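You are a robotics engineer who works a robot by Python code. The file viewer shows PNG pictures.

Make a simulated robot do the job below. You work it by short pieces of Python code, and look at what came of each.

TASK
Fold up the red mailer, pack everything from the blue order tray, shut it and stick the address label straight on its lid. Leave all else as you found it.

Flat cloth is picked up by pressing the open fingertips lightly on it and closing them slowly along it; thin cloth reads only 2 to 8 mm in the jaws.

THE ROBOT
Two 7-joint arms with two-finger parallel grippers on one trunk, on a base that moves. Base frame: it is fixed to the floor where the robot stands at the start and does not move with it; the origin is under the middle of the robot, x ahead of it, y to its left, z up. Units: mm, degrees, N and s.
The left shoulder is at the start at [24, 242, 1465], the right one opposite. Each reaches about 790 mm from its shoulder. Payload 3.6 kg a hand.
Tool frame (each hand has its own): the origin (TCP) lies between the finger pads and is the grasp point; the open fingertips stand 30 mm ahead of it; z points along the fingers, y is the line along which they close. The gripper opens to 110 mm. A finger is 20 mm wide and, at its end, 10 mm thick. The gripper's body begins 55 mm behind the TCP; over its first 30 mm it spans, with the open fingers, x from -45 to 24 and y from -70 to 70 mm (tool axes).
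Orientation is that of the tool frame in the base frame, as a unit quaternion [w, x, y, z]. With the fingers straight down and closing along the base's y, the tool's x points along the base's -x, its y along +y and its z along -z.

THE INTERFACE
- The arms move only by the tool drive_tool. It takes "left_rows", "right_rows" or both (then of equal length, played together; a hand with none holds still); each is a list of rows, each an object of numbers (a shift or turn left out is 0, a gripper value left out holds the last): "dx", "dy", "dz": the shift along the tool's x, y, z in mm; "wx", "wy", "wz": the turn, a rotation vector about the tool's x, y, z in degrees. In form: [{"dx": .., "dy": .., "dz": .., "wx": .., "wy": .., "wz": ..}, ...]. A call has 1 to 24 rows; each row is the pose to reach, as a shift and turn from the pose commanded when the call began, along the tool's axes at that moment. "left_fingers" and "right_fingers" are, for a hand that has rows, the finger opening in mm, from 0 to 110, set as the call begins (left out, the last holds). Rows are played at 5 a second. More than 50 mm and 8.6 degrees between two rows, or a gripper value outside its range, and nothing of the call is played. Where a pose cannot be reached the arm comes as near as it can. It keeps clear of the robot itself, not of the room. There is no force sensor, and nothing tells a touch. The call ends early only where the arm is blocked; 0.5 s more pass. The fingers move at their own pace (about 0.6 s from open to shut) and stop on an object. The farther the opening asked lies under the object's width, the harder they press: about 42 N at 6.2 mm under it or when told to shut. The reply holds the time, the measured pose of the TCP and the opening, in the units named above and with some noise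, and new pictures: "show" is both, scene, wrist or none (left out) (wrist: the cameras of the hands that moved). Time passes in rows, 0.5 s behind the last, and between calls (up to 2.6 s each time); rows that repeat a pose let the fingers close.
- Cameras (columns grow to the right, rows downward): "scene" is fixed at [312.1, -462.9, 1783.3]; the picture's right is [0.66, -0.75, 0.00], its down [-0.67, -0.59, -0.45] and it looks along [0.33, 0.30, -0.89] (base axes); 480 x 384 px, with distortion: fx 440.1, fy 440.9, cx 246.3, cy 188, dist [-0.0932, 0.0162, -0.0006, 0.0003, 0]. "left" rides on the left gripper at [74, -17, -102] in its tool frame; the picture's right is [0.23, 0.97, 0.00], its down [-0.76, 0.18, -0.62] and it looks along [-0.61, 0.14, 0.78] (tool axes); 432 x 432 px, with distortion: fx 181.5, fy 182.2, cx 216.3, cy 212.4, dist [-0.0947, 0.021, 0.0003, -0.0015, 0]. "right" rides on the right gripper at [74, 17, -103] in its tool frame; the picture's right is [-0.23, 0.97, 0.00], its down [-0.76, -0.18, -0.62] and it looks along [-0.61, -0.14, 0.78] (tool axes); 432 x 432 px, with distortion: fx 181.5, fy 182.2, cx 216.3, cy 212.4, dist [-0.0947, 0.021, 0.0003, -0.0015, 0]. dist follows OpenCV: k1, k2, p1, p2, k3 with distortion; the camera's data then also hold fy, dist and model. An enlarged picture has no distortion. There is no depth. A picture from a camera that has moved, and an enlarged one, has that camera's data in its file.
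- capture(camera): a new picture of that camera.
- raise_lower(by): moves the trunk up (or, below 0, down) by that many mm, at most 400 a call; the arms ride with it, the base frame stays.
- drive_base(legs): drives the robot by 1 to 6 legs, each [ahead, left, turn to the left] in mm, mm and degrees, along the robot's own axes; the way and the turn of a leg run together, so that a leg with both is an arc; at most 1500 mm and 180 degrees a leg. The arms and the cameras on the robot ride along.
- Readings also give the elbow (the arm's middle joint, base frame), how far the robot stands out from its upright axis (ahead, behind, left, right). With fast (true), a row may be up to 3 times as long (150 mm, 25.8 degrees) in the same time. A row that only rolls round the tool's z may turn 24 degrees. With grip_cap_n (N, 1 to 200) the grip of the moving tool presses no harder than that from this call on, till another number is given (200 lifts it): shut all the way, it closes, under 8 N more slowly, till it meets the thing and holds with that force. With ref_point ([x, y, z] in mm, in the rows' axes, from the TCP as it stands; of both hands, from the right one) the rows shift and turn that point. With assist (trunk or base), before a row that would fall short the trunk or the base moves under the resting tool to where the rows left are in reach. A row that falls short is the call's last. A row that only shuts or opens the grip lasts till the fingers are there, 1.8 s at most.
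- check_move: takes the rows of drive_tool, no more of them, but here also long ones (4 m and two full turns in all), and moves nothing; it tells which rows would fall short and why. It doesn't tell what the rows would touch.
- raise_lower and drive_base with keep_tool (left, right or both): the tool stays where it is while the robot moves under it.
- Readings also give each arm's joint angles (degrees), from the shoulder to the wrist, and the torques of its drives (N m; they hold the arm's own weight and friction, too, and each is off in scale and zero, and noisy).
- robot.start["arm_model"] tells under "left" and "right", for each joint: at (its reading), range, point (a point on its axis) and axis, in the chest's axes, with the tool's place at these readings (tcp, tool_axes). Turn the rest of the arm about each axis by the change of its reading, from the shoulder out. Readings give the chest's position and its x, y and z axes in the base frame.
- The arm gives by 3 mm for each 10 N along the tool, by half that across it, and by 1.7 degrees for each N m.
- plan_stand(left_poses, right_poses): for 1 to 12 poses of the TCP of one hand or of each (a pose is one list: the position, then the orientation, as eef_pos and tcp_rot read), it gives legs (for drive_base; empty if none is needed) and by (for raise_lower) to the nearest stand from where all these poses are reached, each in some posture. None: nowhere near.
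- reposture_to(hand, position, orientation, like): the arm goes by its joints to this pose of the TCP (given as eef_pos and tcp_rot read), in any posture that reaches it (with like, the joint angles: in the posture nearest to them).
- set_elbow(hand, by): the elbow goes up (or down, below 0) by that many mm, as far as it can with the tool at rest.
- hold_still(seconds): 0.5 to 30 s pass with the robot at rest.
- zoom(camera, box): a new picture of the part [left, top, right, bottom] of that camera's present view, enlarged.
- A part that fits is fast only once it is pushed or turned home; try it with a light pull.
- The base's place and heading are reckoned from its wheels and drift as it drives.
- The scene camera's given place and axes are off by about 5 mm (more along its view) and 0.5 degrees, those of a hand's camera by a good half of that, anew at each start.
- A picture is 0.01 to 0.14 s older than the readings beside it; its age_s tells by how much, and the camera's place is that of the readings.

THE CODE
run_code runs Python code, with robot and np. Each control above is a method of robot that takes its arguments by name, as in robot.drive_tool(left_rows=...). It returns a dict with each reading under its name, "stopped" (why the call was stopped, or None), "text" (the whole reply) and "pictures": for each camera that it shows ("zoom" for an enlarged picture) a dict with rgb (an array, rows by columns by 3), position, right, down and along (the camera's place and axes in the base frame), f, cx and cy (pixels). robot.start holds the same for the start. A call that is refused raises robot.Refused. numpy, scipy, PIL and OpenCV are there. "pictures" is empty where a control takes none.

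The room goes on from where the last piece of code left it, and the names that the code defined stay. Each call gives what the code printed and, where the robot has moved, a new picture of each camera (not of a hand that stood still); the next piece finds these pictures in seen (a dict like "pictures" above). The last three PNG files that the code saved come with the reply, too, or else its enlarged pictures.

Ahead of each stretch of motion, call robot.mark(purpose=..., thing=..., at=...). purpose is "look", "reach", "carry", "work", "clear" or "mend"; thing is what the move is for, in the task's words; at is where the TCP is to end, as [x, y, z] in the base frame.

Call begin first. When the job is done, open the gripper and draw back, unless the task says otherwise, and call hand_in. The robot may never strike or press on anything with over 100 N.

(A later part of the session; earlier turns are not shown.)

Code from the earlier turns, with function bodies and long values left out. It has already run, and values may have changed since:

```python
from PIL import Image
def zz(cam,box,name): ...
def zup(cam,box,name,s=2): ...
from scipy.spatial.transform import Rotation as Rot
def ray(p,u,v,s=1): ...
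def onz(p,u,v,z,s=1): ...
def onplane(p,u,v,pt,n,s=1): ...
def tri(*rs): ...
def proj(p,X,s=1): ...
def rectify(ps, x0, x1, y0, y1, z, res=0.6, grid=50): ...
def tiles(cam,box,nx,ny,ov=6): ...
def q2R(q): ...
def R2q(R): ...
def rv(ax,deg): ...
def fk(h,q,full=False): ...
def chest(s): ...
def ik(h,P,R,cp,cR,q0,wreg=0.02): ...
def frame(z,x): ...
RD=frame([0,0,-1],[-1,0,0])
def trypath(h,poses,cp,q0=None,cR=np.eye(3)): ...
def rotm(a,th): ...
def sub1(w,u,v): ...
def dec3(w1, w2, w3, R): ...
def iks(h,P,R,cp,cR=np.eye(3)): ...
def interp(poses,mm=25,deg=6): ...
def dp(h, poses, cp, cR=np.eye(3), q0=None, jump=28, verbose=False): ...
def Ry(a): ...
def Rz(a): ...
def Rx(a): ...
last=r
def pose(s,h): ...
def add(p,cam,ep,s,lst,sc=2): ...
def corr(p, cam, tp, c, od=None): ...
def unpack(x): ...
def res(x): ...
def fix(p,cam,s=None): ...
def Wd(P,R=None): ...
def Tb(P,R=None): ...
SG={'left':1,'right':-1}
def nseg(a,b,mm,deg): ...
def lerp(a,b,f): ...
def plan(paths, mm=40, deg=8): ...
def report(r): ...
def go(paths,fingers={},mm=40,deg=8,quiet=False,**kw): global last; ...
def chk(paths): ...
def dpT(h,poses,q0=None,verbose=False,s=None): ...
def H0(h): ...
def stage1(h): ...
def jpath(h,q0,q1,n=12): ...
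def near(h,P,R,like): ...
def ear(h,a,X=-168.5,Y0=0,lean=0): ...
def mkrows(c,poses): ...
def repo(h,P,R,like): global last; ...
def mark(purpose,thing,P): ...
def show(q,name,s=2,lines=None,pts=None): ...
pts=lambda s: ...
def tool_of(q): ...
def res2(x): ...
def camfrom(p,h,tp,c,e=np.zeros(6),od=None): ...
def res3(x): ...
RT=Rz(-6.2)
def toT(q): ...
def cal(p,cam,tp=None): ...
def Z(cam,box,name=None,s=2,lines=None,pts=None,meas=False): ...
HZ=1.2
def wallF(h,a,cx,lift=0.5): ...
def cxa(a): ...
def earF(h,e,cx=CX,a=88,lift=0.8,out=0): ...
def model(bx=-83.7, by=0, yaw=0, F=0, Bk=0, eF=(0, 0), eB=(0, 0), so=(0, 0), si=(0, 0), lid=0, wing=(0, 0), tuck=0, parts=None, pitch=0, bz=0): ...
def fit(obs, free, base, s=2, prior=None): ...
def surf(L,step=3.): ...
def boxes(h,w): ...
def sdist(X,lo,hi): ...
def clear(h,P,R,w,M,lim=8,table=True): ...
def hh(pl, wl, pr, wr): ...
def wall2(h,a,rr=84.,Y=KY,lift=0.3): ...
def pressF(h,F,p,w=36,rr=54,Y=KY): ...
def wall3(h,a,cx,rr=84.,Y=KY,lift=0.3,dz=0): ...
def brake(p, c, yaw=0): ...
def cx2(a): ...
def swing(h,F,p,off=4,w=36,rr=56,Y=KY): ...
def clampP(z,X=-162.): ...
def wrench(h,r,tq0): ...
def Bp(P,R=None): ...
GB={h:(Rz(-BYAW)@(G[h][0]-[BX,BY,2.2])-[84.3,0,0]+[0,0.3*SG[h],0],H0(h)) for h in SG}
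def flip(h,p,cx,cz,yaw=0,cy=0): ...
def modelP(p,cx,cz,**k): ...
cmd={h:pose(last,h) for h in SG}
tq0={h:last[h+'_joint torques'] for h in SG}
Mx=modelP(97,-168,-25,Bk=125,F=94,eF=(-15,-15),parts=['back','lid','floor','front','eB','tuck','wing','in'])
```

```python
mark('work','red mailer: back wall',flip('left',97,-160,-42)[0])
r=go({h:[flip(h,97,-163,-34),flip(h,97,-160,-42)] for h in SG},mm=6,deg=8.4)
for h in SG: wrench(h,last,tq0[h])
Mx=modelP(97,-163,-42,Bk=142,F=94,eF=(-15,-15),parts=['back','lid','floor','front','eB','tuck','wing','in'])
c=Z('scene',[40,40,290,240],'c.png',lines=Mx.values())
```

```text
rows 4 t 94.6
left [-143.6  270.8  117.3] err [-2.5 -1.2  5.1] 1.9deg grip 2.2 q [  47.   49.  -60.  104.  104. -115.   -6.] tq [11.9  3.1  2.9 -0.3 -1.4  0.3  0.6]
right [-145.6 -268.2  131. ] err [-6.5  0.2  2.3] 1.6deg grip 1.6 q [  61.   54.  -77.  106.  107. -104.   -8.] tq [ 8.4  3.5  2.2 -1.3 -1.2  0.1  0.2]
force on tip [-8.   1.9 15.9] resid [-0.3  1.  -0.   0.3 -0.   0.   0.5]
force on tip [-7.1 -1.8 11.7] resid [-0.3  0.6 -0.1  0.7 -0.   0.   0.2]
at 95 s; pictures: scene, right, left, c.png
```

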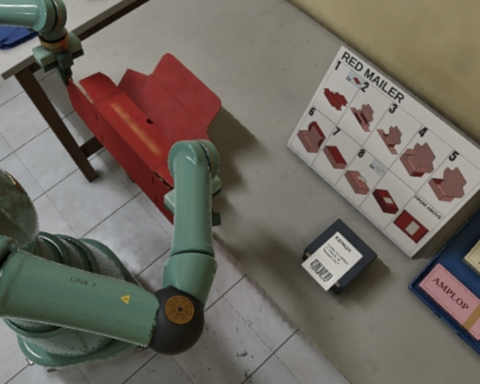

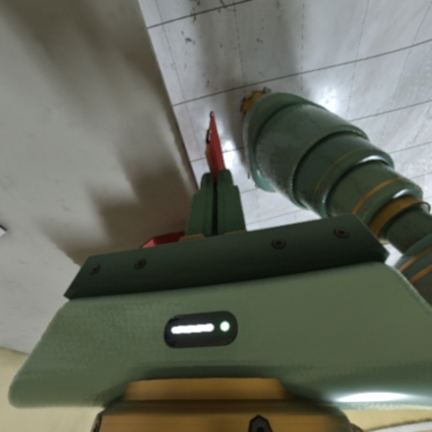

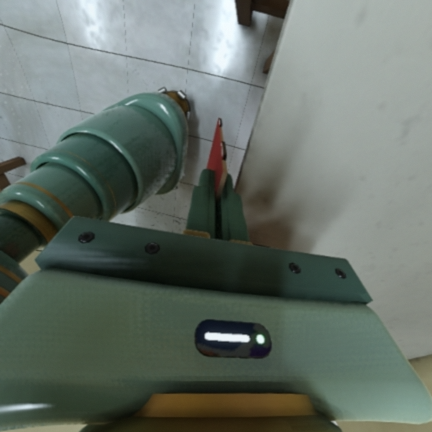

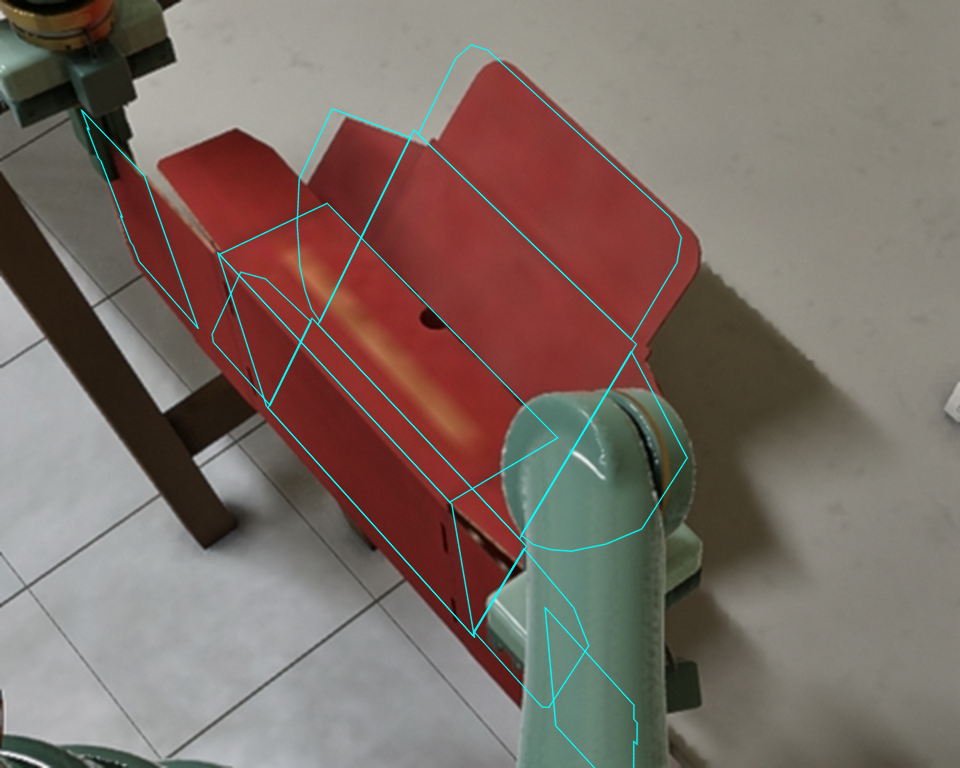

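```python
dn=[(97,-166,-22),(96,-170,0),(92,-165,10)]+[(p,-165+(165-7.7)*(92-p)/92,10 if p>12 else 2.6+p*0.6) for p in np.linspace(84,8,10)]+[(3,-9,4),(0,-7.7,2.2)]
mark('carry','red mailer',flip('left',0,-7.7,2.2)[0])
r=go({h:[flip(h,*u) for u in dn] for h in SG},mm=45,deg=8.5)
c=Z('scene',[50,20,290,212],'c.png',lines=model(bx=-92,Bk=66,F=94,eF=(-15,-15)).values())
```

```text
rows 15 t 98.2
left [-165.9  270.5    1.5] err [-2.8 -1.5 -0.7] 1.3deg grip 1.6 q [  5.  38. -64.  78. -76. -75.  73.] tq [3.2 3.5 1.1 0.8 0.9 0.6 0. ]
right [-186.7 -265.8    2.6] err [-7.   2.6  0.4] 1.1deg grip 1.6 q [ 15.  42. -86.  80. -57. -92.  78.] tq [ 3.   7.1  0.2  0.3  0.9 -0.3 -0.1]
at 98 s; pictures: scene, right, left, c.png
```

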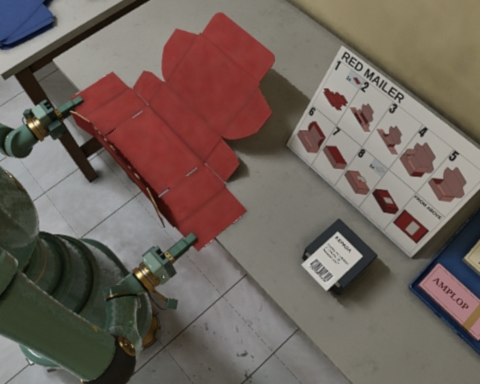

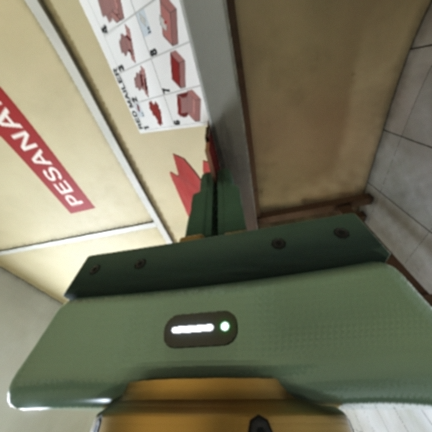

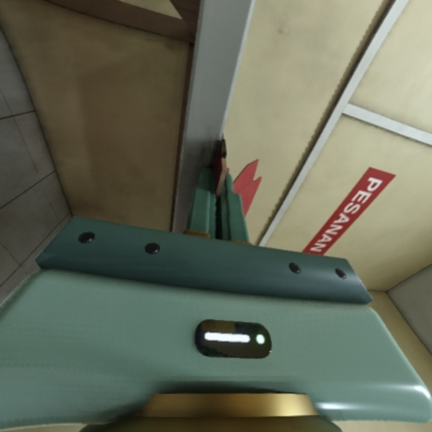

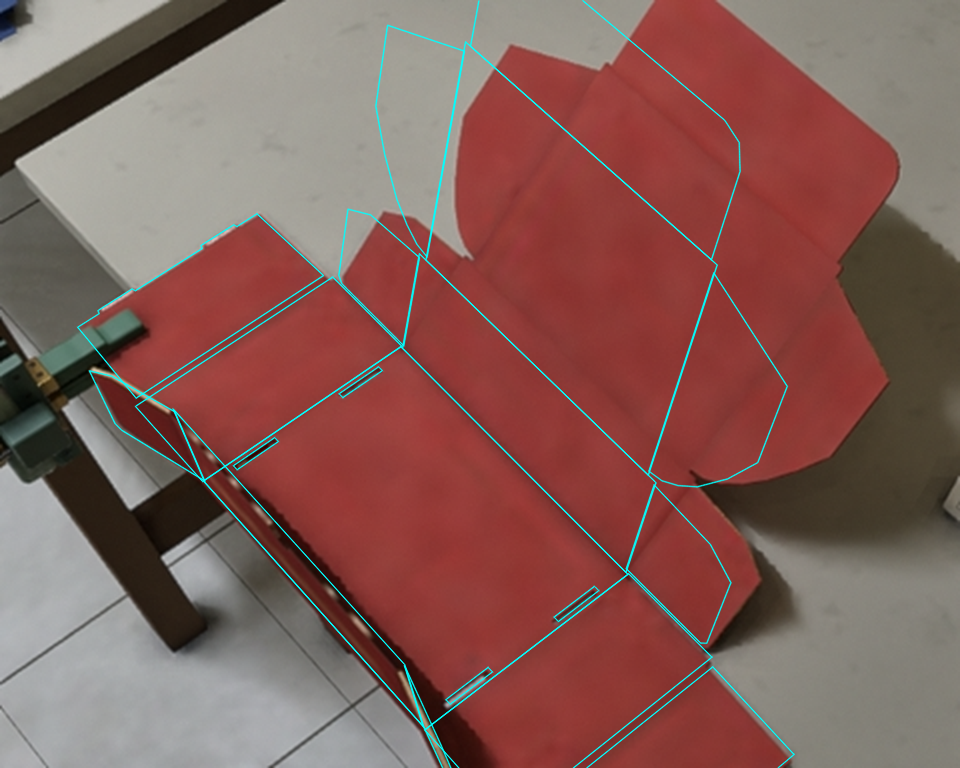

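```python
c=Z('scene',[50,0,300,250],'c.png'); print(c['rgb'].shape)
c2=Z('scene',[130,0,290,128],'b.png'); c3=Z('scene',[140,110,300,250],'a.png')
```

```text
(384, 480, 3)
at 98 s; pictures: c.png, b.png, a.png
```

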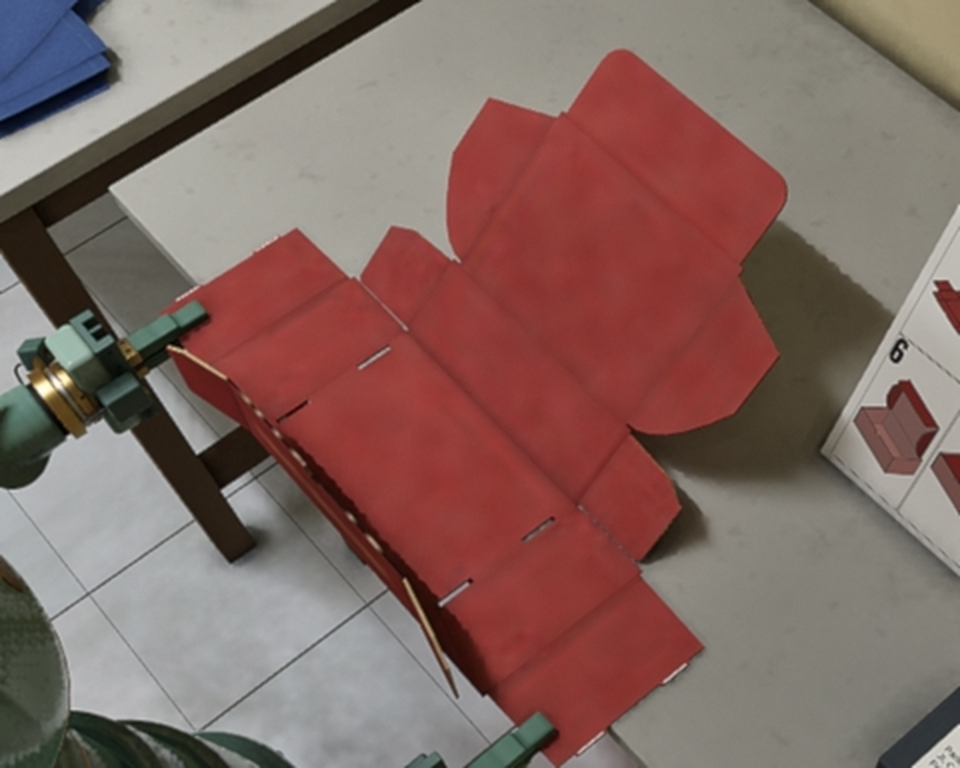

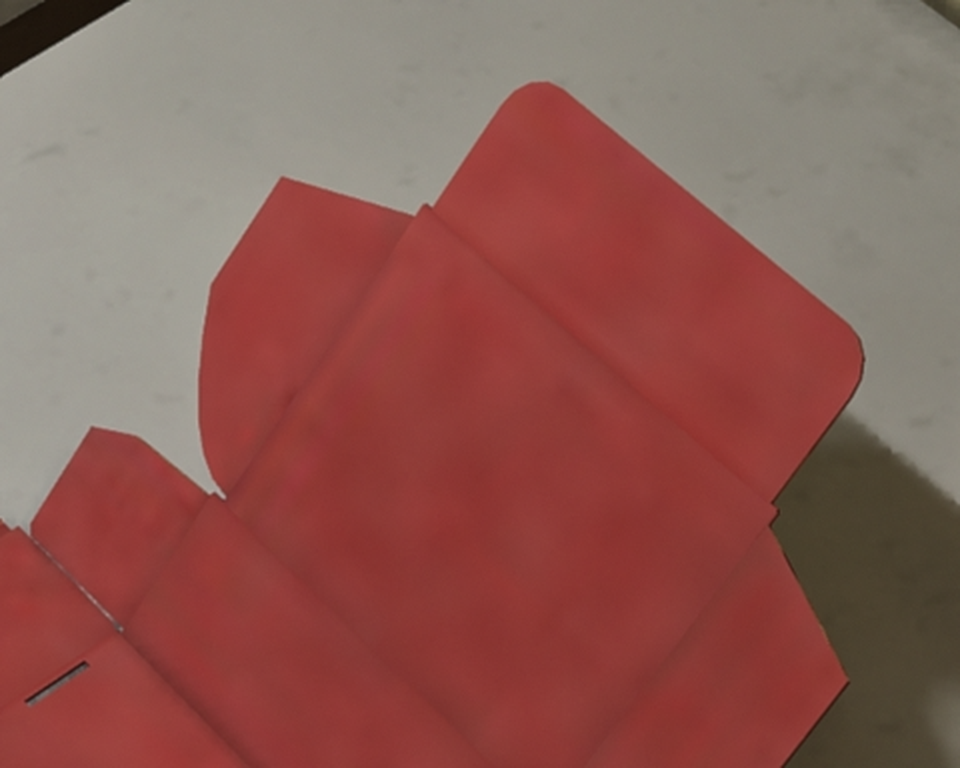

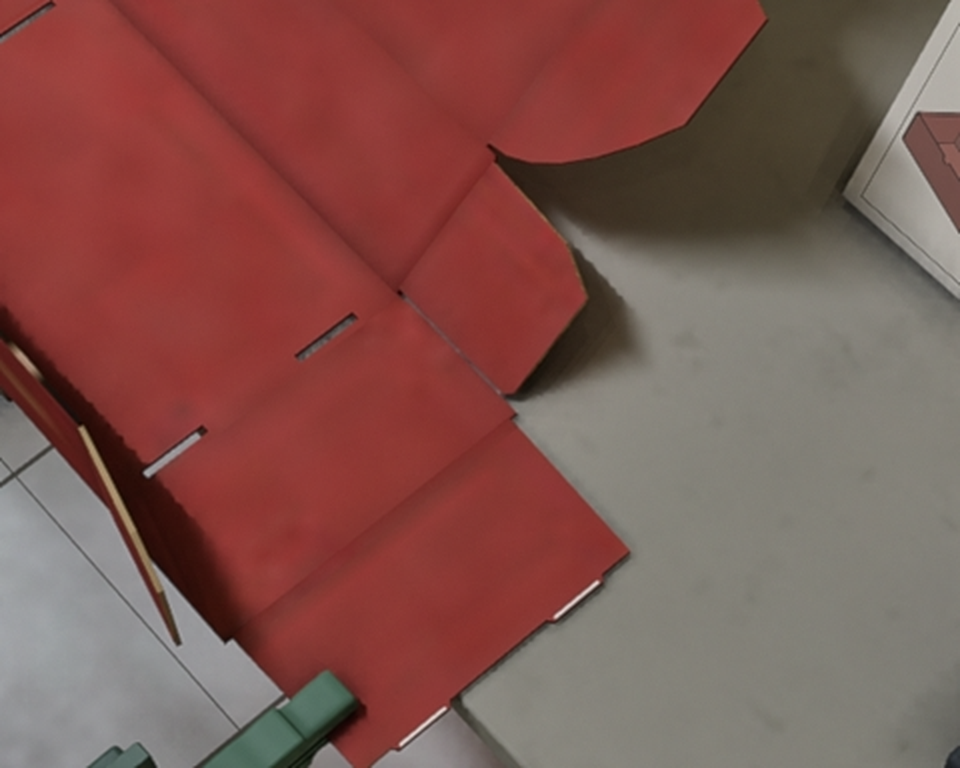

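```python
obs=[(c2,'lid',2,427,204),(c2,'lid',1,779,511),(c2,'wingL',6,282,177),(c2,'wingL',5,211,285),(c2,'wingR',6,849,682),(c2,'eBL',3,92,427),(c2,'eBL',4,138,436),(c2,'back',2,213,493),
(c3,'eBR',3,587,296),(c3,'eBR',4,571,247),(c3,'wingR',5,689,124),(c3,'outR',2,517,414),(c3,'outR',1,226,641),(c3,'inR',10,629,551),(c,'inL',10,296,229),(c,'outL',2,358,277),(c3,'front',1,82,427),(c3,'eFR',3,159,591),(c3,'eFR',2,178,642),(c,'eFL',3,169,347),(c,'front',2,229,380)]
kw=fit(obs,['bx','by','yaw','F','eF0','eF1','Bk','lid','eB0','eB1'],dict(bx=-92,by=0,yaw=0,F=94,eF=(-15,-15),Bk=35,lid=0,eB=(0,0)))
print({h:Tb(*cmd[h])[0] for h in SG})
```

```text
{'bx': -93.4, 'by': -2.1, 'yaw': -0.5, 'F': 92.6, 'eF0': -12.1, 'eF1': -13.4, 'Bk': 37.4, 'lid': -1.6, 'eB0': 0.4, 'eB1': -1.7} res [-3.  1. -1.  2.  2. -0.  3. -2.  2. -1.  1. -1. -1. -1.  1. -0.  2.  2. -3. -3. -1.  0. -0. -1.  0.  1.  2.  0.  1. -1. -4.  0. -2. -3.  1.  1.  1.  3. -0.
 -1. -1. -1.]
{'left': array([-163.1,  272. ,    2.2]), 'right': array([-179.7, -268.4,    2.2])}
at 98 s; pictures: none, as the robot has not moved
```

```python
BX,BY,BYAW=-93.4,-2.1,-0.5
def mir(h,P,R):
    if h=='left': return (np.array(P,float),R)
    Mm=np.diag([1,-1,1.]); return (Mm@np.array(P,float),Mm@R@Mm)
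def tipP(tip,R,y=0,x=0): return (np.array(tip,float)-R@[x,y,30],R)
def holdB(B,eps=16,s_=108,r_=74,out=0,n=0):
    # left-hand version, box frame; camera up the wall
    Rw=Ry(-B); z=np.array([-np.sin(np.radians(eps)),-np.cos(np.radians(eps)),0]); R=Rw@frame(z,[1,0,0])
    return tipP(np.array([84.3,0,HZ])+Rw@(np.array([r_,s_,n])-z*out),R)
def backear(e,B=88,rr=62,z=50):
    # fingertip pushing the ear's outer face
    er=np.radians(e); yaw=np.interp(e,[60,166],[0,80]); tilt=np.interp(e,[0,60,166],[45,42,30])
    d=np.array([0,-np.sin(np.radians(tilt)),-np.cos(np.radians(tilt))]); R=Rz(yaw)@frame(d,[0,1,0])
    nrm=np.array([np.cos(er),np.sin(er),0]); P=np.array([84.3+z/np.tan(np.radians(B)),124.3,z])+rr*np.array([-np.sin(er),np.cos(er),0])+nrm*12
    return tipP(P,R)
def frontear(e,w=80,rr=56,z=45):
    er=np.radians(e); R=Ry(90)@H0('left'); P=np.array([-84.3,124.3,z])+rr*np.array([np.sin(er),np.cos(er),0])+12*np.array([-np.cos(er),np.sin(er),0])
    return tipP(P,R,y=w/2+5)
def sideR(tau,yaw=0): return Rz(yaw)@Rx(-tau)@RD
def lift(al,rr,X,yaw,tau=90,w=64):
    R=sideR(tau,yaw); return tipP([X,127+rr*np.cos(np.radians(al)),HZ+rr*np.sin(np.radians(al))],R,y=-(w/2+5))
def roll(tau,z,w=64,X=-10): return tipP([X,128.5,z],sideR(tau),y=w/2)
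print(sideR(90))
seqL=[backear(e) for e in (-15,30,60,90,120,145,166)]+[frontear(e) for e in (160,90,0,-30,0,90,125)]
seqS=[frontear(125),(np.array([-170,230,110.]),sideR(45,35)),lift(-8,75,-50,45),lift(30,100,-48,40),lift(60,115,-35,25),lift(88,130,-10,0),roll(60,62),roll(30,62),roll(0,55),roll(0,15)]
for dd in (0,60,100,140):
    cp,cR=chest(last); cR=RT@Ry(5+dd*0.022); cp=cp+RT@[dd*0.14,0,-dd]
    f=lambda h,seq:dp(h,interp([Wd(*Bp(*mir(h,*p))) for p in seq]),cp,cR)
    print(dd,'hold',f('right',[holdB(70,out=90),holdB(70),holdB(88)]))
    print('   ears',f('left',seqL)); print('   side',f('left',seqS))
```

```text
[[-1.  0.  0.]
 [ 0.  0. -1.]
 [ 0. -1. -0.]]
0 hold ('noIK', 0, 8)
   ears ('ok', np.float64(19.2), array([ 52.,  15., -24.,  32., 104., -97., -71.]), array([  38.,   24.,  -61.,  104.,   82., -122.,   14.]))
   side ('ok', np.float64(13.0), array([  38.,   24.,  -61.,  104.,   82., -122.,   14.]), array([ 54.,  21., -78.,  83.,  83., -98.,  90.]))
60 hold ('noIK', 0, 8)
   ears ('ok', np.float64(9.4), array([  50.,   25.,  -32.,   55.,  114., -100.,  -54.]), array([  46.,   26.,  -63.,  113.,   97., -132.,   28.]))
   side ('ok', np.float64(2.1), array([  46.,   26.,  -63.,  113.,   97., -132.,   28.]), array([  56.,   24.,  -72.,   94.,   91., -112.,  100.]))
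100 hold ('ok', np.float64(28.0), array([  64.,   29.,  -54.,   30.,  -85.,  115., -125.]), array([  50.,   34.,  -50.,   64.,  -74.,   81., -115.]))
   ears ('ok', np.float64(4.0), array([  50.,   26.,  -28.,   64.,  115., -106.,  -44.]), array([  53.,   28.,  -65.,  118.,  107., -137.,   37.]))
   side ('noIK', 19, 59)
140 hold ('ok', np.float64(44.2), array([  71.,   39.,  -75.,   46.,  -59.,  102., -116.]), array([  56.,   41.,  -59.,   73.,  -65.,   74., -109.]))
   ears ('noIK', 43, 52)
   side ('noIK', 15, 59)
at 98 s; pictures: none, as the robot has not moved
```

```python
for fw in (50,90,130):
  for dd in (-40,0,40):
    cp,cR=chest(last); cR=RT@Ry(5+dd*0.022); cp=cp+RT@[dd*0.14+fw,0,-dd]
    f=lambda h,seq:dp(h,interp([Wd(*Bp(*mir(h,*p))) for p in seq]),cp,cR)
    hd=f('right',[holdB(72,out=75),holdB(72),holdB(88)])
    print(fw,dd,'hold',hd[:3],'ears',f('left',seqL)[:2],'side',f('left',seqS)[:3])
```

```text
50 -40 hold ('noIK', 0, 7) ears ('ok', np.float64(19.5)) side ('noIK', 30, 59)
50 0 hold ('noIK', 0, 7) ears ('ok', np.float64(11.8)) side ('ok', np.float64(8.2), array([  27.,   23.,  -56.,  113.,   80., -132.,   20.]))
50 40 hold ('ok', np.float64(41.8), array([  49.,   32.,  -49.,   44.,  -82.,  104., -123.])) ears ('ok', np.float64(4.8)) side ('ok', np.float64(0.5), array([  36.,   26.,  -61.,  120.,   92., -137.,   32.]))
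90 -40 hold ('ok', np.float64(13.0), array([  48.,   19.,  -37.,   15., -104.,  117., -147.])) ears ('ok', np.float64(14.8)) side ('ok', np.float64(13.9), array([   5.,   12.,  -40.,  113.,   59., -132.,    1.]))
90 0 hold ('ok', np.float64(44.9), array([  42.,   33.,  -47.,   47.,  -82.,  101., -125.])) ears ('ok', np.float64(6.9)) side ('ok', np.float64(5.6), array([  19.,   23.,  -55.,  120.,   78., -137.,   24.]))
90 40 hold ('ok', np.float64(56.6), array([  37.,   36.,  -35.,   61.,  -89.,  101., -115.])) ears ('noIK', 43) side ('noIK', 15, 59)
130 -40 hold ('ok', np.float64(42.0), array([  32.,   31.,  -38.,   47.,  -91.,  103., -130.])) ears ('ok', np.float64(11.1)) side ('ok', np.float64(11.6), array([  -7.,    6.,  -34.,  118.,   48., -133.,   -7.]))
130 0 hold ('ok', np.float64(51.4), array([  29.,   36.,  -34.,   62.,  -89.,   99., -119.])) ears ('ok', np.float64(3.1)) side ('ok', np.float64(3.3), array([   8.,   20.,  -51.,  126.,   73., -144.,   24.]))
130 40 hold ('ok', np.float64(56.6), array([  27.,   40.,  -30.,   74.,  -88.,   97., -110.])) ears ('noIK', 40) side ('noIK', 9, 59)
at 98 s; pictures: none, as the robot has not moved
```

```python
FW=125
def boxM(**k):
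    d=dict(bx=BX,by=BY,yaw=BYAW,F=92.6,eF=(-12,-13),Bk=37.4,lid=-1.6); d.update(k); return model(**d)
def HB(B,out=0,n=0): return Bp(*mir('right',*holdB(B,out=out,n=n)))
M=boxM()
for out in (110,80,60,40,20,0): print(out,HB(57,out)[0],clear('right',*HB(57,out),104,M,10))
for B_ in (57,88): print(B_,clear('right',*HB(B_),2.4,boxM(Bk=B_,lid=0),8))
sh=lambda p:(p[0]-[FW,0,0],p[1])
Rm=lerp((np.zeros(3),H0('right')),(np.zeros(3),HB(57)[1]),0.5)[1]
wayR=[(np.array([-200,-335,8.]),Rz(12)@H0('right')),(np.array([-170,-340,85.]),Rm),sh(HB(57,110))]
chk({'right':wayR+[sh(HB(57,60)),sh(HB(57)),sh(HB(72)),sh(HB(88))]})
cp,cR=chest(last); print(dp('right',interp([cmd['right']]+[Wd(*p) for p in wayR+[sh(HB(57)),sh(HB(88))]]),cp,cR,q0=np.array(last['right_joint angles']),verbose=5))
chk({'left':[sh(Tb(*cmd['left']))]})
for p in interp([Tb(*cmd['right'])]+wayR+[HB(57,110)],25,15): print(p[0],clear('right',*p,104,M,10))
```

```text
110 [  50.1 -245.9   95.6] []
80 [  45.8 -217.1   88.7] []
60 [  43.  -197.8   84.1] []
40 [  40.2 -178.6   79.4] []
20 [  37.3 -159.3   74.8] []
0 [  34.5 -140.1   70.2] [('rail', 'eBR', 7.6), ('bump', 'eBR', -3.4), ('rail', 'wingR', 5.8)]
57 [('tip+', 'back', -0.0), ('tip-', 'back', 0.0), ('tip+', 'lid', -0.0), ('tip-', 'lid', 0.0), ('tip+', 'eBR', -0.0), ('fin+', 'eBR', -0.0), ('car+', 'eBR', 5.5), ('tip-', 'eBR', 0.0), ('fin-', 'eBR', 0.0), ('car-', 'eBR', 5.5), ('rail', 'eBR', 3.9), ('bump', 'eBR', -4.4), ('tip+', 'wingR', -0.0), ('fin+', 'wingR', -0.0), ('tip-', 'wingR', -0.0), ('fin-', 'wingR', 0.0), ('cam', 'wingR', 5.0)]
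88 [('tip+', 'back', -0.0), ('tip-', 'back', 0.0), ('tip+', 'lid', -0.0), ('tip-', 'lid', 0.0), ('tip+', 'eBR', 0.0), ('fin+', 'eBR', 0.0), ('car+', 'eBR', 5.5), ('tip-', 'eBR', -0.0), ('fin-', 'eBR', -0.0), ('car-', 'eBR', 5.5), ('rail', 'eBR', 3.9), ('bump', 'eBR', -4.4), ('tip+', 'wingR', -0.0), ('fin+', 'wingR', -0.0), ('tip-', 'wingR', 0.0), ('fin-', 'wingR', 0.0), ('cam', 'wingR', 5.0)]
every row is in reach
0 [ 481. -122.  782.] [ 15.  41. -83.  79. -58. -90.  78.] [ 203. -246. 1016.]
5 [ 460. -188.  804.] [ 11.  53. -77.  74. -89. -82.  94.] [ 180. -295. 1060.]
10 [ 476. -193.  847.] [  23.   59.  -84.   70. -108.  -86.   98.] [ 209. -316. 1090.]
15 [ 514. -169.  867.] [  46.   55. -104.   60. -122.  -92.  102.] [ 277. -311. 1110.]
20 [ 566. -128.  873.] [  58.   42. -106.   43. -142. -101.  111.] [ 351. -265. 1108.]
25 [585. -47. 860.] [  61.   33. -108.   44. -153.  -92.  108.] [ 385. -228. 1106.]
30 [562.  -2. 856.] [  61.   39. -108.   64. -161.  -68.   83.] [ 369. -254. 1115.]
('ok', np.float64(1.9), array([ 15.,  41., -83.,  79., -58., -90.,  78.]), array([  62.,   45., -109.,   76., -162.,  -57.,   60.]))
every row is in reach
[-179.7 -268.4    2.2] []
[-186.5 -290.6    4.1] []
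[-193.2 -312.8    6.1] []
[-200. -335.    8.] []
[-192.5 -336.2   27.2] []
[-185.  -337.5   46.5] []
[-177.5 -338.8   65.8] []
[-170. -340.   85.] []
[-154.2 -324.3   86.8] []
[-138.3 -308.6   88.5] []
[-122.5 -293.    90.3] []
[-106.6 -277.3   92.1] []
[ -90.8 -261.6   93.9] []
[ -74.9 -245.9   95.6] []
[ -49.9 -245.9   95.6] []
[ -24.9 -245.9   95.6] []
[   0.1 -245.9   95.6] []
[  25.1 -245.9   95.6] []
[  50.1 -245.9   95.6] []
at 98 s; pictures: scene
```

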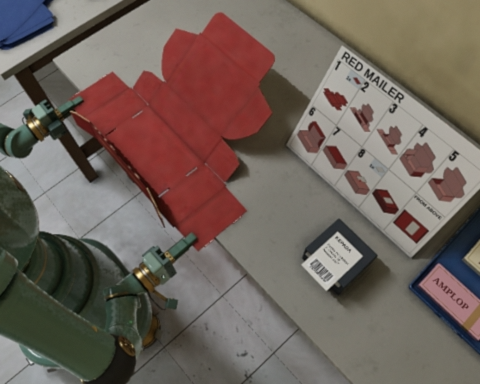

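```python
def HB(B,out=0,n=0): return Bp(*mir('right',*holdB(B,eps=20,s_=113,r_=76,out=out,n=n)))
print(clear('right',*HB(88),2.4,boxM(Bk=88,lid=0),8)[-8:]); print(clear('right',*HB(57),104,M,10))
wayR=[(np.array([-200,-335,8.]),Rz(12)@H0('right')),(np.array([-170,-340,85.]),Rm),sh(HB(57,100))]
mark('reach','red mailer: back wall',HB(57)[0])
r=go({'right':wayR},fingers={'right':104},mm=40,deg=8.4)
r=robot.drive_base(legs=[[FW,0,0]],keep_tool='left'); last=r; print(r['text'])
print(Tb(*pose(r,'right'))[0],Tb(*pose(r,'left'))[0],Tb(*cmd['left'])[0])
```

```text
[('fin-', 'eBR', -0.0), ('bump', 'eBR', 3.7), ('tip+', 'wingR', -0.0), ('fin+', 'wingR', 0.0), ('tip-', 'wingR', -0.0), ('fin-', 'wingR', -0.0), ('rail', 'wingR', 7.7), ('cam', 'wingR', 0.6)]
[('bump', 'eBR', 5.0), ('car+', 'wingR', 9.9), ('rail', 'wingR', 3.3)]
time: 99.1
left_eef_pos: [548.6, 392.6, 781.7]
left_tcp_rot: [0.536, 0.534, 0.463, 0.462]
left_grip_width: 1.6
left_joint angles: [5.0, 36.1, -64.6, 78.2, -76.3, -75.0, 71.1]
left_joint torques: [5.38, 3.0, 1.08, 2.73, -0.39, -0.36, 0.06]
left_elbow: [258.3, 583.2, 998.2]
right_eef_pos: [458.4, -142.8, 784.6]
right_tcp_rot: [0.517, -0.509, 0.493, -0.481]
right_grip_width: 3.6
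right_joint angles: [16.0, 47.9, -89.1, 79.8, -65.8, -88.9, 86.4]
right_joint torques: [3.51, 8.6, 0.71, 0.83, -0.36, -0.94, -0.1]
right_elbow: [199.5, -274.4, 1040.6]
right joints allow a turn about the tool's z of: [90.0, -280.0]
trunk travel left (down, up): [-381.0, 382.0]
robot x, y, heading: [153.5, 187.0, -5.8]
stands out: [402.0, 299.0, 481.0, 519.0]
chest position: [183.0, 183.1, 1267.8]
chest axes: [[0.9909, -0.1046, -0.0845], [0.105, 0.9945, 0.0004], [0.084, -0.0093, 0.9964]]
stopped in row 3 (right hand): the arm was blocked; the commanded pose is now the measured one
left [-167.9  250.6    2.4] err [ -4.8 -21.3   0.2] 2.1deg grip 1.6 q [  5.  36. -65.  78. -76. -75.  71.] tq [ 5.4  3.   1.1  2.7 -0.4 -0.4  0.1]
right [-199.7 -291.4    5.3] err [-129.2  -52.8  -96.9] 112.1deg grip 3.6 q [ 16.  48. -89.  80. -66. -89.  86.] tq [ 3.5  8.6  0.7  0.8 -0.4 -0.9 -0.1]
STOPPED stopped in row 3 (right hand): the arm was blocked; the commanded pose is now the measured one
Traceback (most recent call last):
  File "code72", line 5, in <module>
    r=go({'right':wayR},fingers={'right':104},mm=40,deg=8.4)
  File "code15", line 38, in go
    print(r['text']); report(r); raise RuntimeError('stopped')
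                                 ^^^^^^^^^^^^^^^^^^^^^^^^^^^^^
RuntimeError: stopped
at 99 s; pictures: scene, right, left
```

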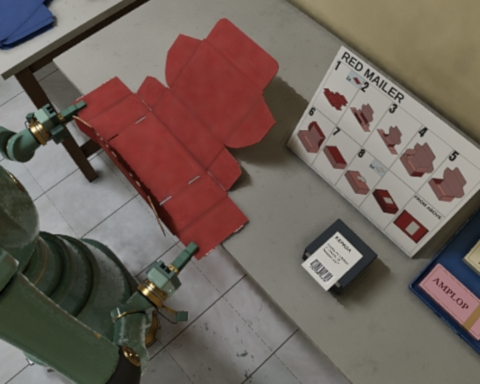

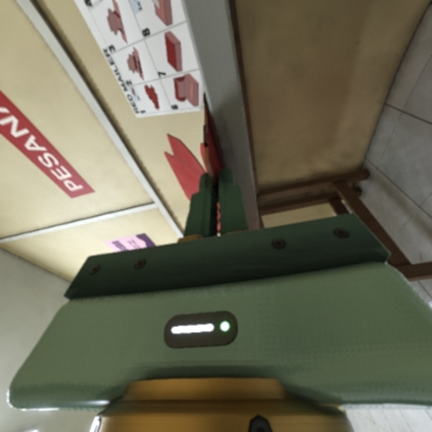

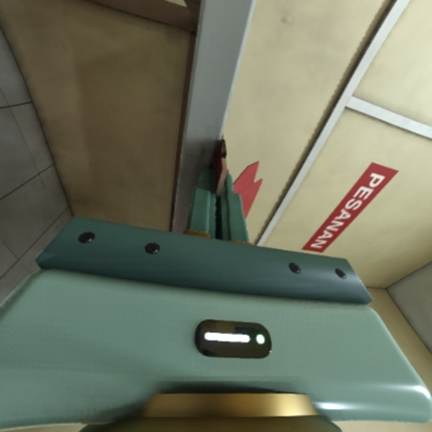

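```python
cmd={h:pose(last,h) for h in SG}
mark('mend','red mailer: side panel',Tb(*cmd['right'])[0])
r=go({'right':[Tb(*cmd['right'])]},fingers={'right':104})
print(r['text'])
c=Z('scene',[50,0,300,270],'c.png')
TS=[cal(p,'scene') for p in tiles('scene',[60,30,320,270],2,2)]
Image.fromarray(rectify(TS,-240,200,-350,320,2.4,0.6,50)).save('a.png')
```

```text
rows 1 t 100.1
left [-167.9  250.6    2.4] err [0. 0. 0.] 0.2deg grip 1.6 q [  5.  36. -65.  78. -76. -75.  71.] tq [ 4.7  3.4  1.4  2.9 -0.3 -0.3  0.1]
right [-200.1 -290.5    5.7] err [-0.4  0.9  0.4] 0.2deg grip 104.2 q [ 16.  48. -89.  80. -66. -89.  86.] tq [ 3.9  7.3  0.4  0.6 -0.7 -1.  -0.1]
time: 100.1
left_eef_pos: [548.6, 392.6, 781.7]
left_tcp_rot: [0.536, 0.533, 0.464, 0.461]
left_grip_width: 1.6
left_joint angles: [5.0, 36.1, -64.7, 78.3, -76.2, -75.1, 71.0]
left_joint torques: [4.66, 3.43, 1.4, 2.9, -0.35, -0.34, 0.05]
left_elbow: [258.3, 583.2, 998.2]
right_eef_pos: [458.1, -141.9, 785.0]
right_tcp_rot: [0.516, -0.508, 0.494, -0.481]
right_grip_width: 104.2
right_joint angles: [16.0, 47.9, -89.0, 80.0, -65.7, -88.8, 86.2]
right_joint torques: [3.85, 7.31, 0.43, 0.64, -0.68, -1.0, -0.05]
right_elbow: [199.5, -274.4, 1040.6]
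right joints allow a turn about the tool's z of: [90.0, -280.0]
trunk travel left (down, up): [-381.0, 382.0]
robot x, y, heading: [153.5, 187.0, -5.8]
stands out: [402.0, 299.0, 481.0, 518.0]
chest position: [183.2, 183.4, 1267.9]
chest axes: [[0.9909, -0.1045, -0.0846], [0.1048, 0.9945, 0.0001], [0.0841, -0.009, 0.9964]]
at 100 s; pictures: scene, right, c.png, a.png
```

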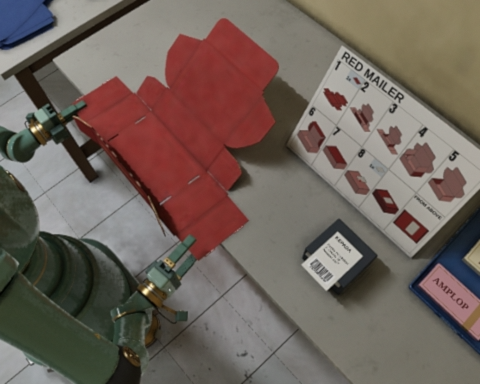

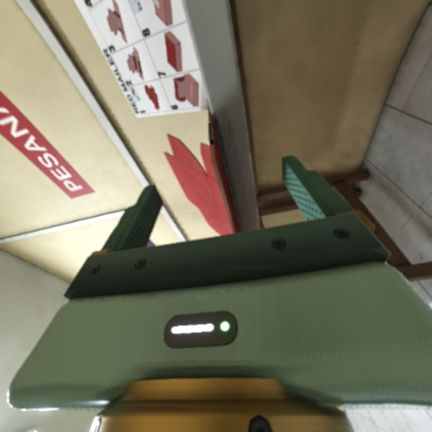

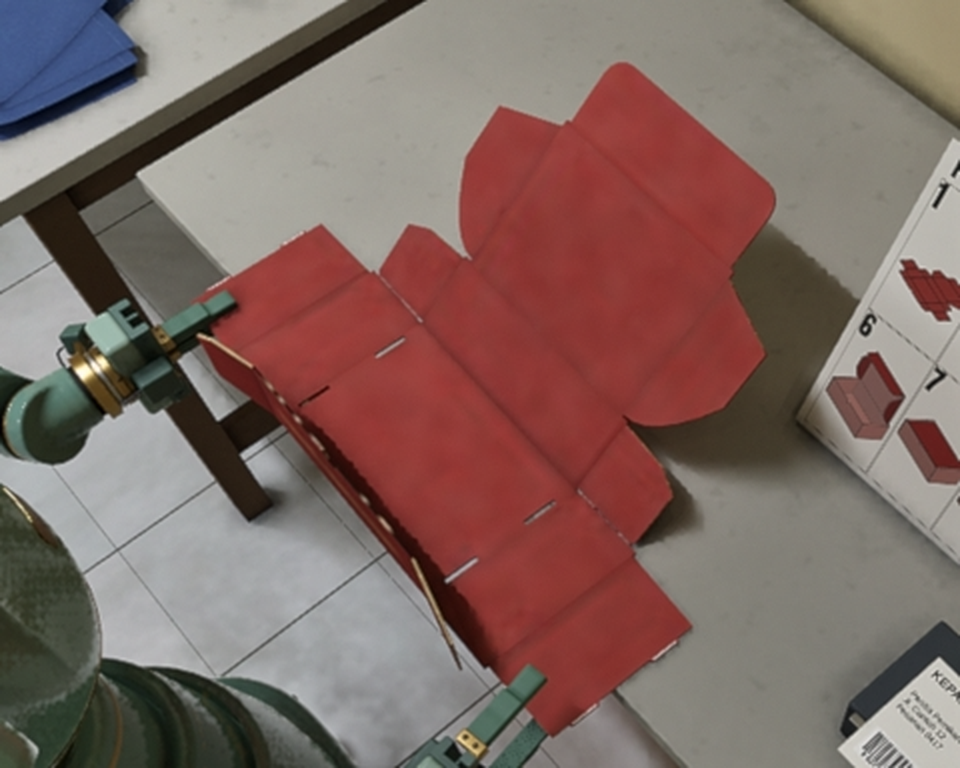

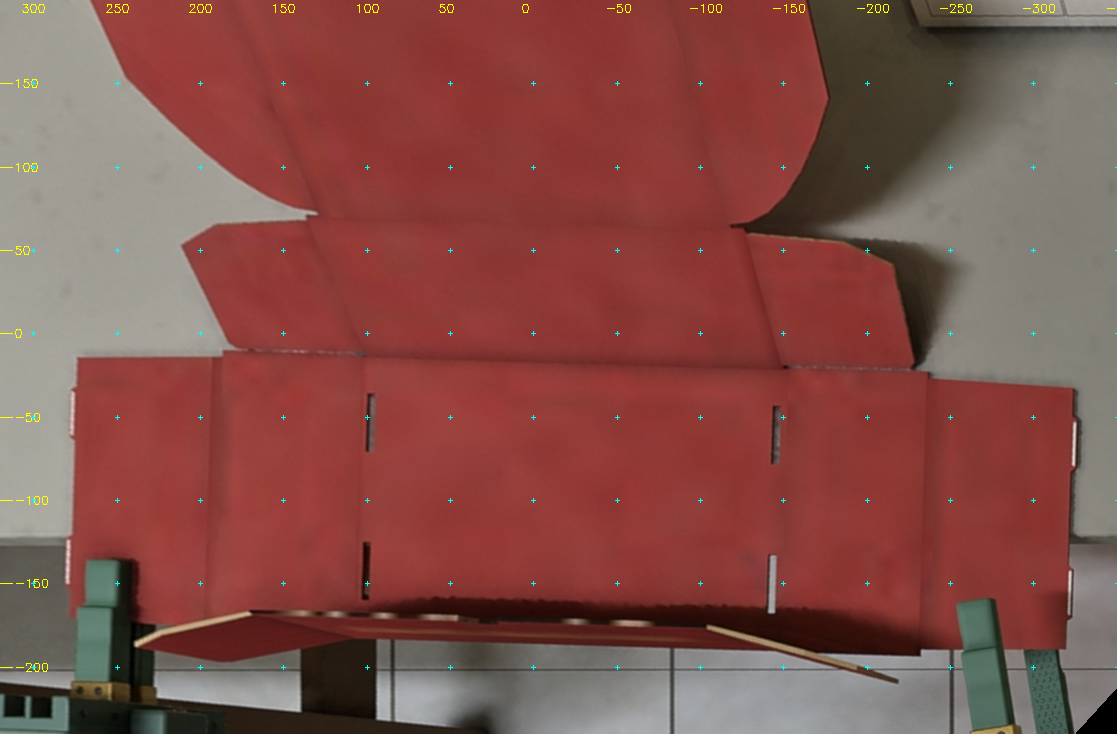

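```python
obs=[(c,'lid',2,570,121),(c,'lid',1,733,272),(c,'wingL',6,499,106),(c,'wingR',6,765,352),(c,'wingR',5,727,408),(c,'eBL',3,410,224),(c,'eBR',3,672,495),(c,'outR',2,635,555),(c,'outR',1,490,668),(c,'inR',10,692,626),(c,'inR',1,550,735),(c,'inL',10,321,224),(c,'outL',2,375,271),(c,'front',1,415,560),(c,'eFR',2,460,668),(c,'eFL',3,198,335),(c,'front',2,251,366)]
kw=fit(obs,['bx','by','yaw','F','eF0','eF1','Bk','lid'],dict(bx=-100,by=-22,yaw=-1.5,F=94,eF=(-15,-15),Bk=35,lid=0,eB=(0,0)))
BX,BY,BYAW=kw['bx'],kw['by'],kw['yaw']; M=model(**kw)
DV=np.array([120,-20,0.]); sh=lambda p:(p[0]-DV,p[1])
c0=Tb(*cmd['right']); Rm=lerp(c0,HB(57),0.45)[1]
wayR=[(np.array([-215,-352,14.]),Rz(16)@H0('right')),(np.array([-175,-352,90.]),Rm),sh(HB(57,100))]
bad=[(p[0],clear('right',*p,104,M,10)) for p in interp([c0]+wayR+[HB(57,100)],20,12)]; print([b_ for b_ in bad if b_[1]])
chk({'right':wayR+[sh(HB(57)),sh(HB(88))]}); chk({'left':[sh(Tb(*cmd['left']))]})
```

```text
{'bx': -100.8, 'by': -21.9, 'yaw': -1.7, 'F': 92.0, 'eF0': -12.5, 'eF1': -13.5, 'Bk': 38.0, 'lid': -1.2} res [-3. -1.  1.  1.  2. -1.  2.  3. -2. -1. -0. -0.  1.  0.  1. -2. -5.  0.  1. -1.  3.  2.  0. -0. -1. -0. -3. -3.  1.  2.  0.  0.  2.  1.]
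[(array([  -9.3, -252.8,  102.2]), [('tip+', 'eBR', 9.2)])]
every row is in reach
every row is in reach
at 100 s; pictures: scene
```

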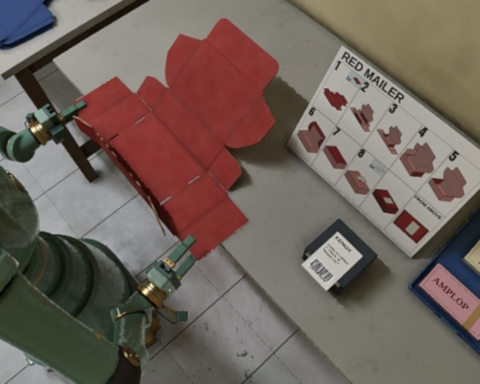

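```python
wayR[-1]=sh(HB(57,108))
mark('reach','red mailer: back wall',HB(57)[0])
r=go({'right':wayR},mm=40,deg=8.4)
r=robot.drive_base(legs=[[120,-20,0]],keep_tool='left'); last=r; print(r['text'])
print(Tb(*pose(r,'right'))[0],HB(57,108)[0],Tb(*pose(r,'left'))[0],Tb(*cmd['left'])[0])
```

```text
rows 16 t 103.8
left [-167.8  250.6    2.4] err [0.1 0.  0. ] 0.2deg grip 1.6 q [  5.  36. -65.  78. -76. -75.  71.] tq [ 5.3  3.1  1.   3.  -0.4 -0.2  0.1]
right [ -76.9 -248.9  103. ] err [-0.3  0.1 -1.5] 0.4deg grip 104.2 q [  66.   37. -114.   41. -148. -102.  112.] tq [13.6  4.5  1.6 -1.8  0.7 -0.2 -0.1]
time: 106.8
left_eef_pos: [548.8, 393.0, 782.0]
left_tcp_rot: [0.536, 0.533, 0.464, 0.461]
left_grip_width: 1.6
left_joint angles: [-10.5, 40.8, -63.5, 83.6, -79.8, -88.0, 78.2]
left_joint torques: [0.11, 3.79, 0.13, 2.53, -0.31, -0.36, 0.08]
left_elbow: [310.8, 580.3, 1020.8]
right_eef_pos: [704.1, -144.7, 884.8]
right_tcp_rot: [-0.538, 0.7, 0.389, 0.262]
right_grip_width: 104.2
right_joint angles: [66.5, 37.6, -114.2, 41.2, -147.8, -101.2, 112.0]
right_joint torques: [13.17, 4.07, 1.52, -2.04, 0.82, -0.26, -0.08]
right_elbow: [503.5, -280.6, 1131.4]
trunk travel left (down, up): [-382.0, 381.0]
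robot x, y, heading: [271.7, 152.5, -6.1]
stands out: [559.0, 277.0, 502.0, 495.0]
chest position: [300.5, 152.6, 1268.0]
chest axes: [[0.991, -0.1037, -0.0845], [0.1041, 0.9946, -0.0002], [0.084, -0.0086, 0.9964]]
[  44.8 -266.7  105.5] [  43.4 -268.9  104.5] [-167.7  251.1    2.7] [-167.9  250.6    2.4]
at 107 s; pictures: scene, right
```

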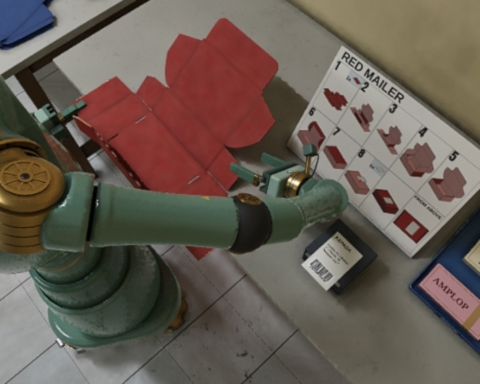

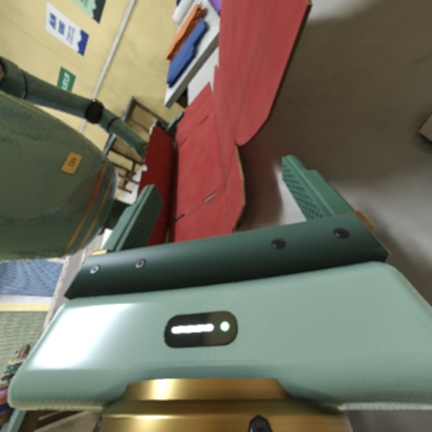

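```python
cmd['right']=(Wd([44,-266.8,105]),cmd['right'][1])
print(np.degrees(Rot.from_matrix(cmd['right'][1].T@pose(last,'right')[1]).as_rotvec()))
c=Z('scene',[70,0,300,184],'c.png',lines=M.values())
b=Z('right',[130,0,330,240],'b.png',lines=M.values())
show(c,'a.png')
```

```text
[-0.1  0.3  0.4]
at 107 s; pictures: c.png, b.png, a.png
```

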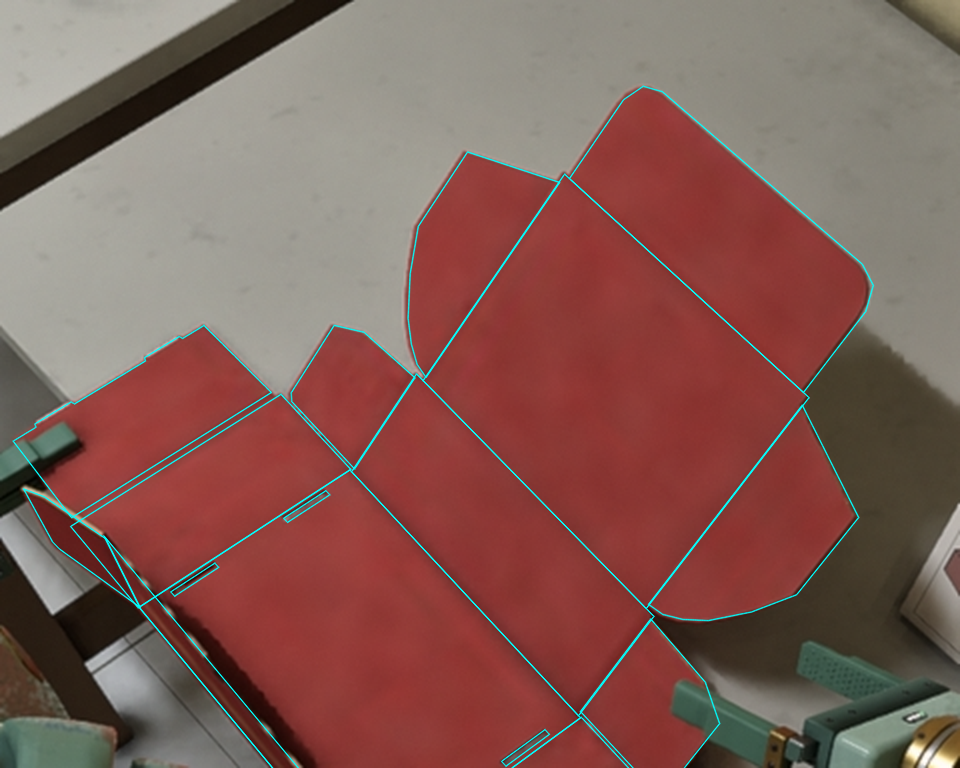

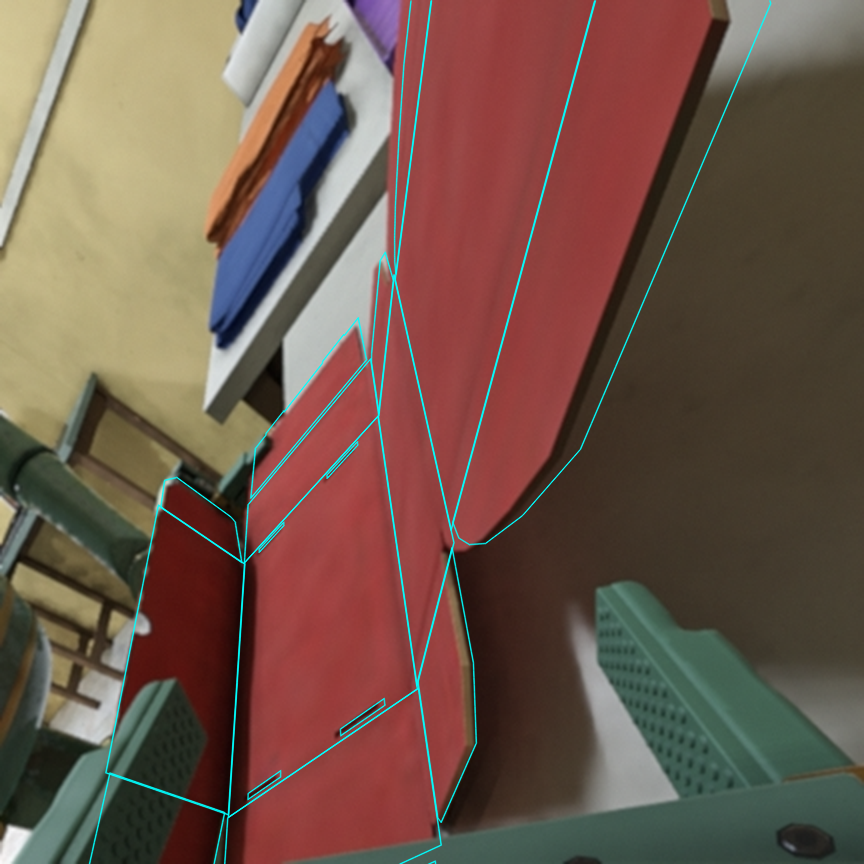

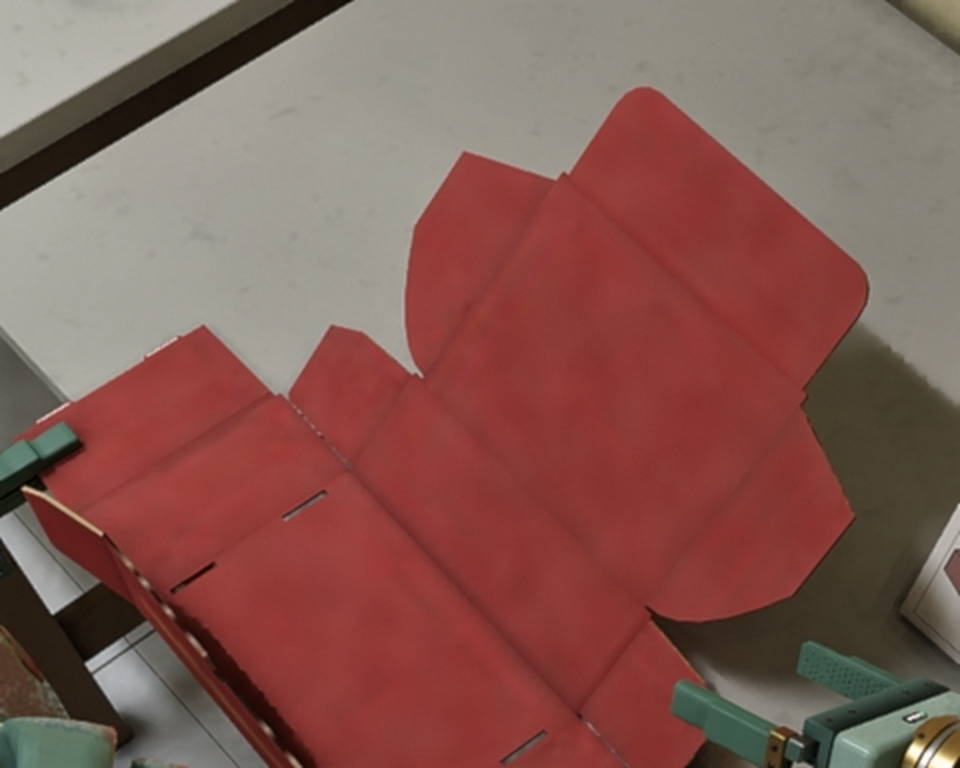

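```python
BX,BY=BX-0.7,BY+0.5
mark('reach','red mailer: back wall',HB(57)[0])
r=go({'right':[HB(57,10),HB(57,0)]},mm=30)
b=Z('right',[130,0,330,240],'b.png',lines=boxM(Bk=38.5).values())
r=go({'right':[HB(57,0)]},fingers={'right':0},grip_cap_n=35)
c=Z('scene',[70,0,300,184],'c.png',lines=boxM(Bk=57,lid=0).values())
```

```text
rows 5 t 108.1
left [-167.8  251.     2.7] err [0.1 0.4 0.3] 0.2deg grip 1.6 q [-10.  41. -63.  84. -80. -88.  78.] tq [-0.3  3.7  0.1  2.7 -0.4 -0.3  0.1]
right [  27.  -166.8   74.1] err [ 1.4 -0.4  0.6] 0.5deg grip 104.2 q [  67.   32. -120.   53. -150.  -80.  100.] tq [13.1  2.5  1.8 -1.3  0.6 -0.3 -0.1]
rows 1 t 111.4
left [-167.9  250.9    2.7] err [-0.   0.3  0.3] 0.2deg grip 1.6 q [-10.  41. -64.  84. -80. -88.  78.] tq [-0.5  4.1  0.4  2.7 -0.3 -0.4  0.1]
right [  27.3 -166.8   74.1] err [ 1.7 -0.4  0.6] 0.8deg grip 2.8 q [  67.   32. -120.   53. -150.  -80.  101.] tq [12.4  2.5  1.5 -2.   0.4 -0.2 -0.2]
at 111 s; pictures: scene, right, b.png, c.png
```

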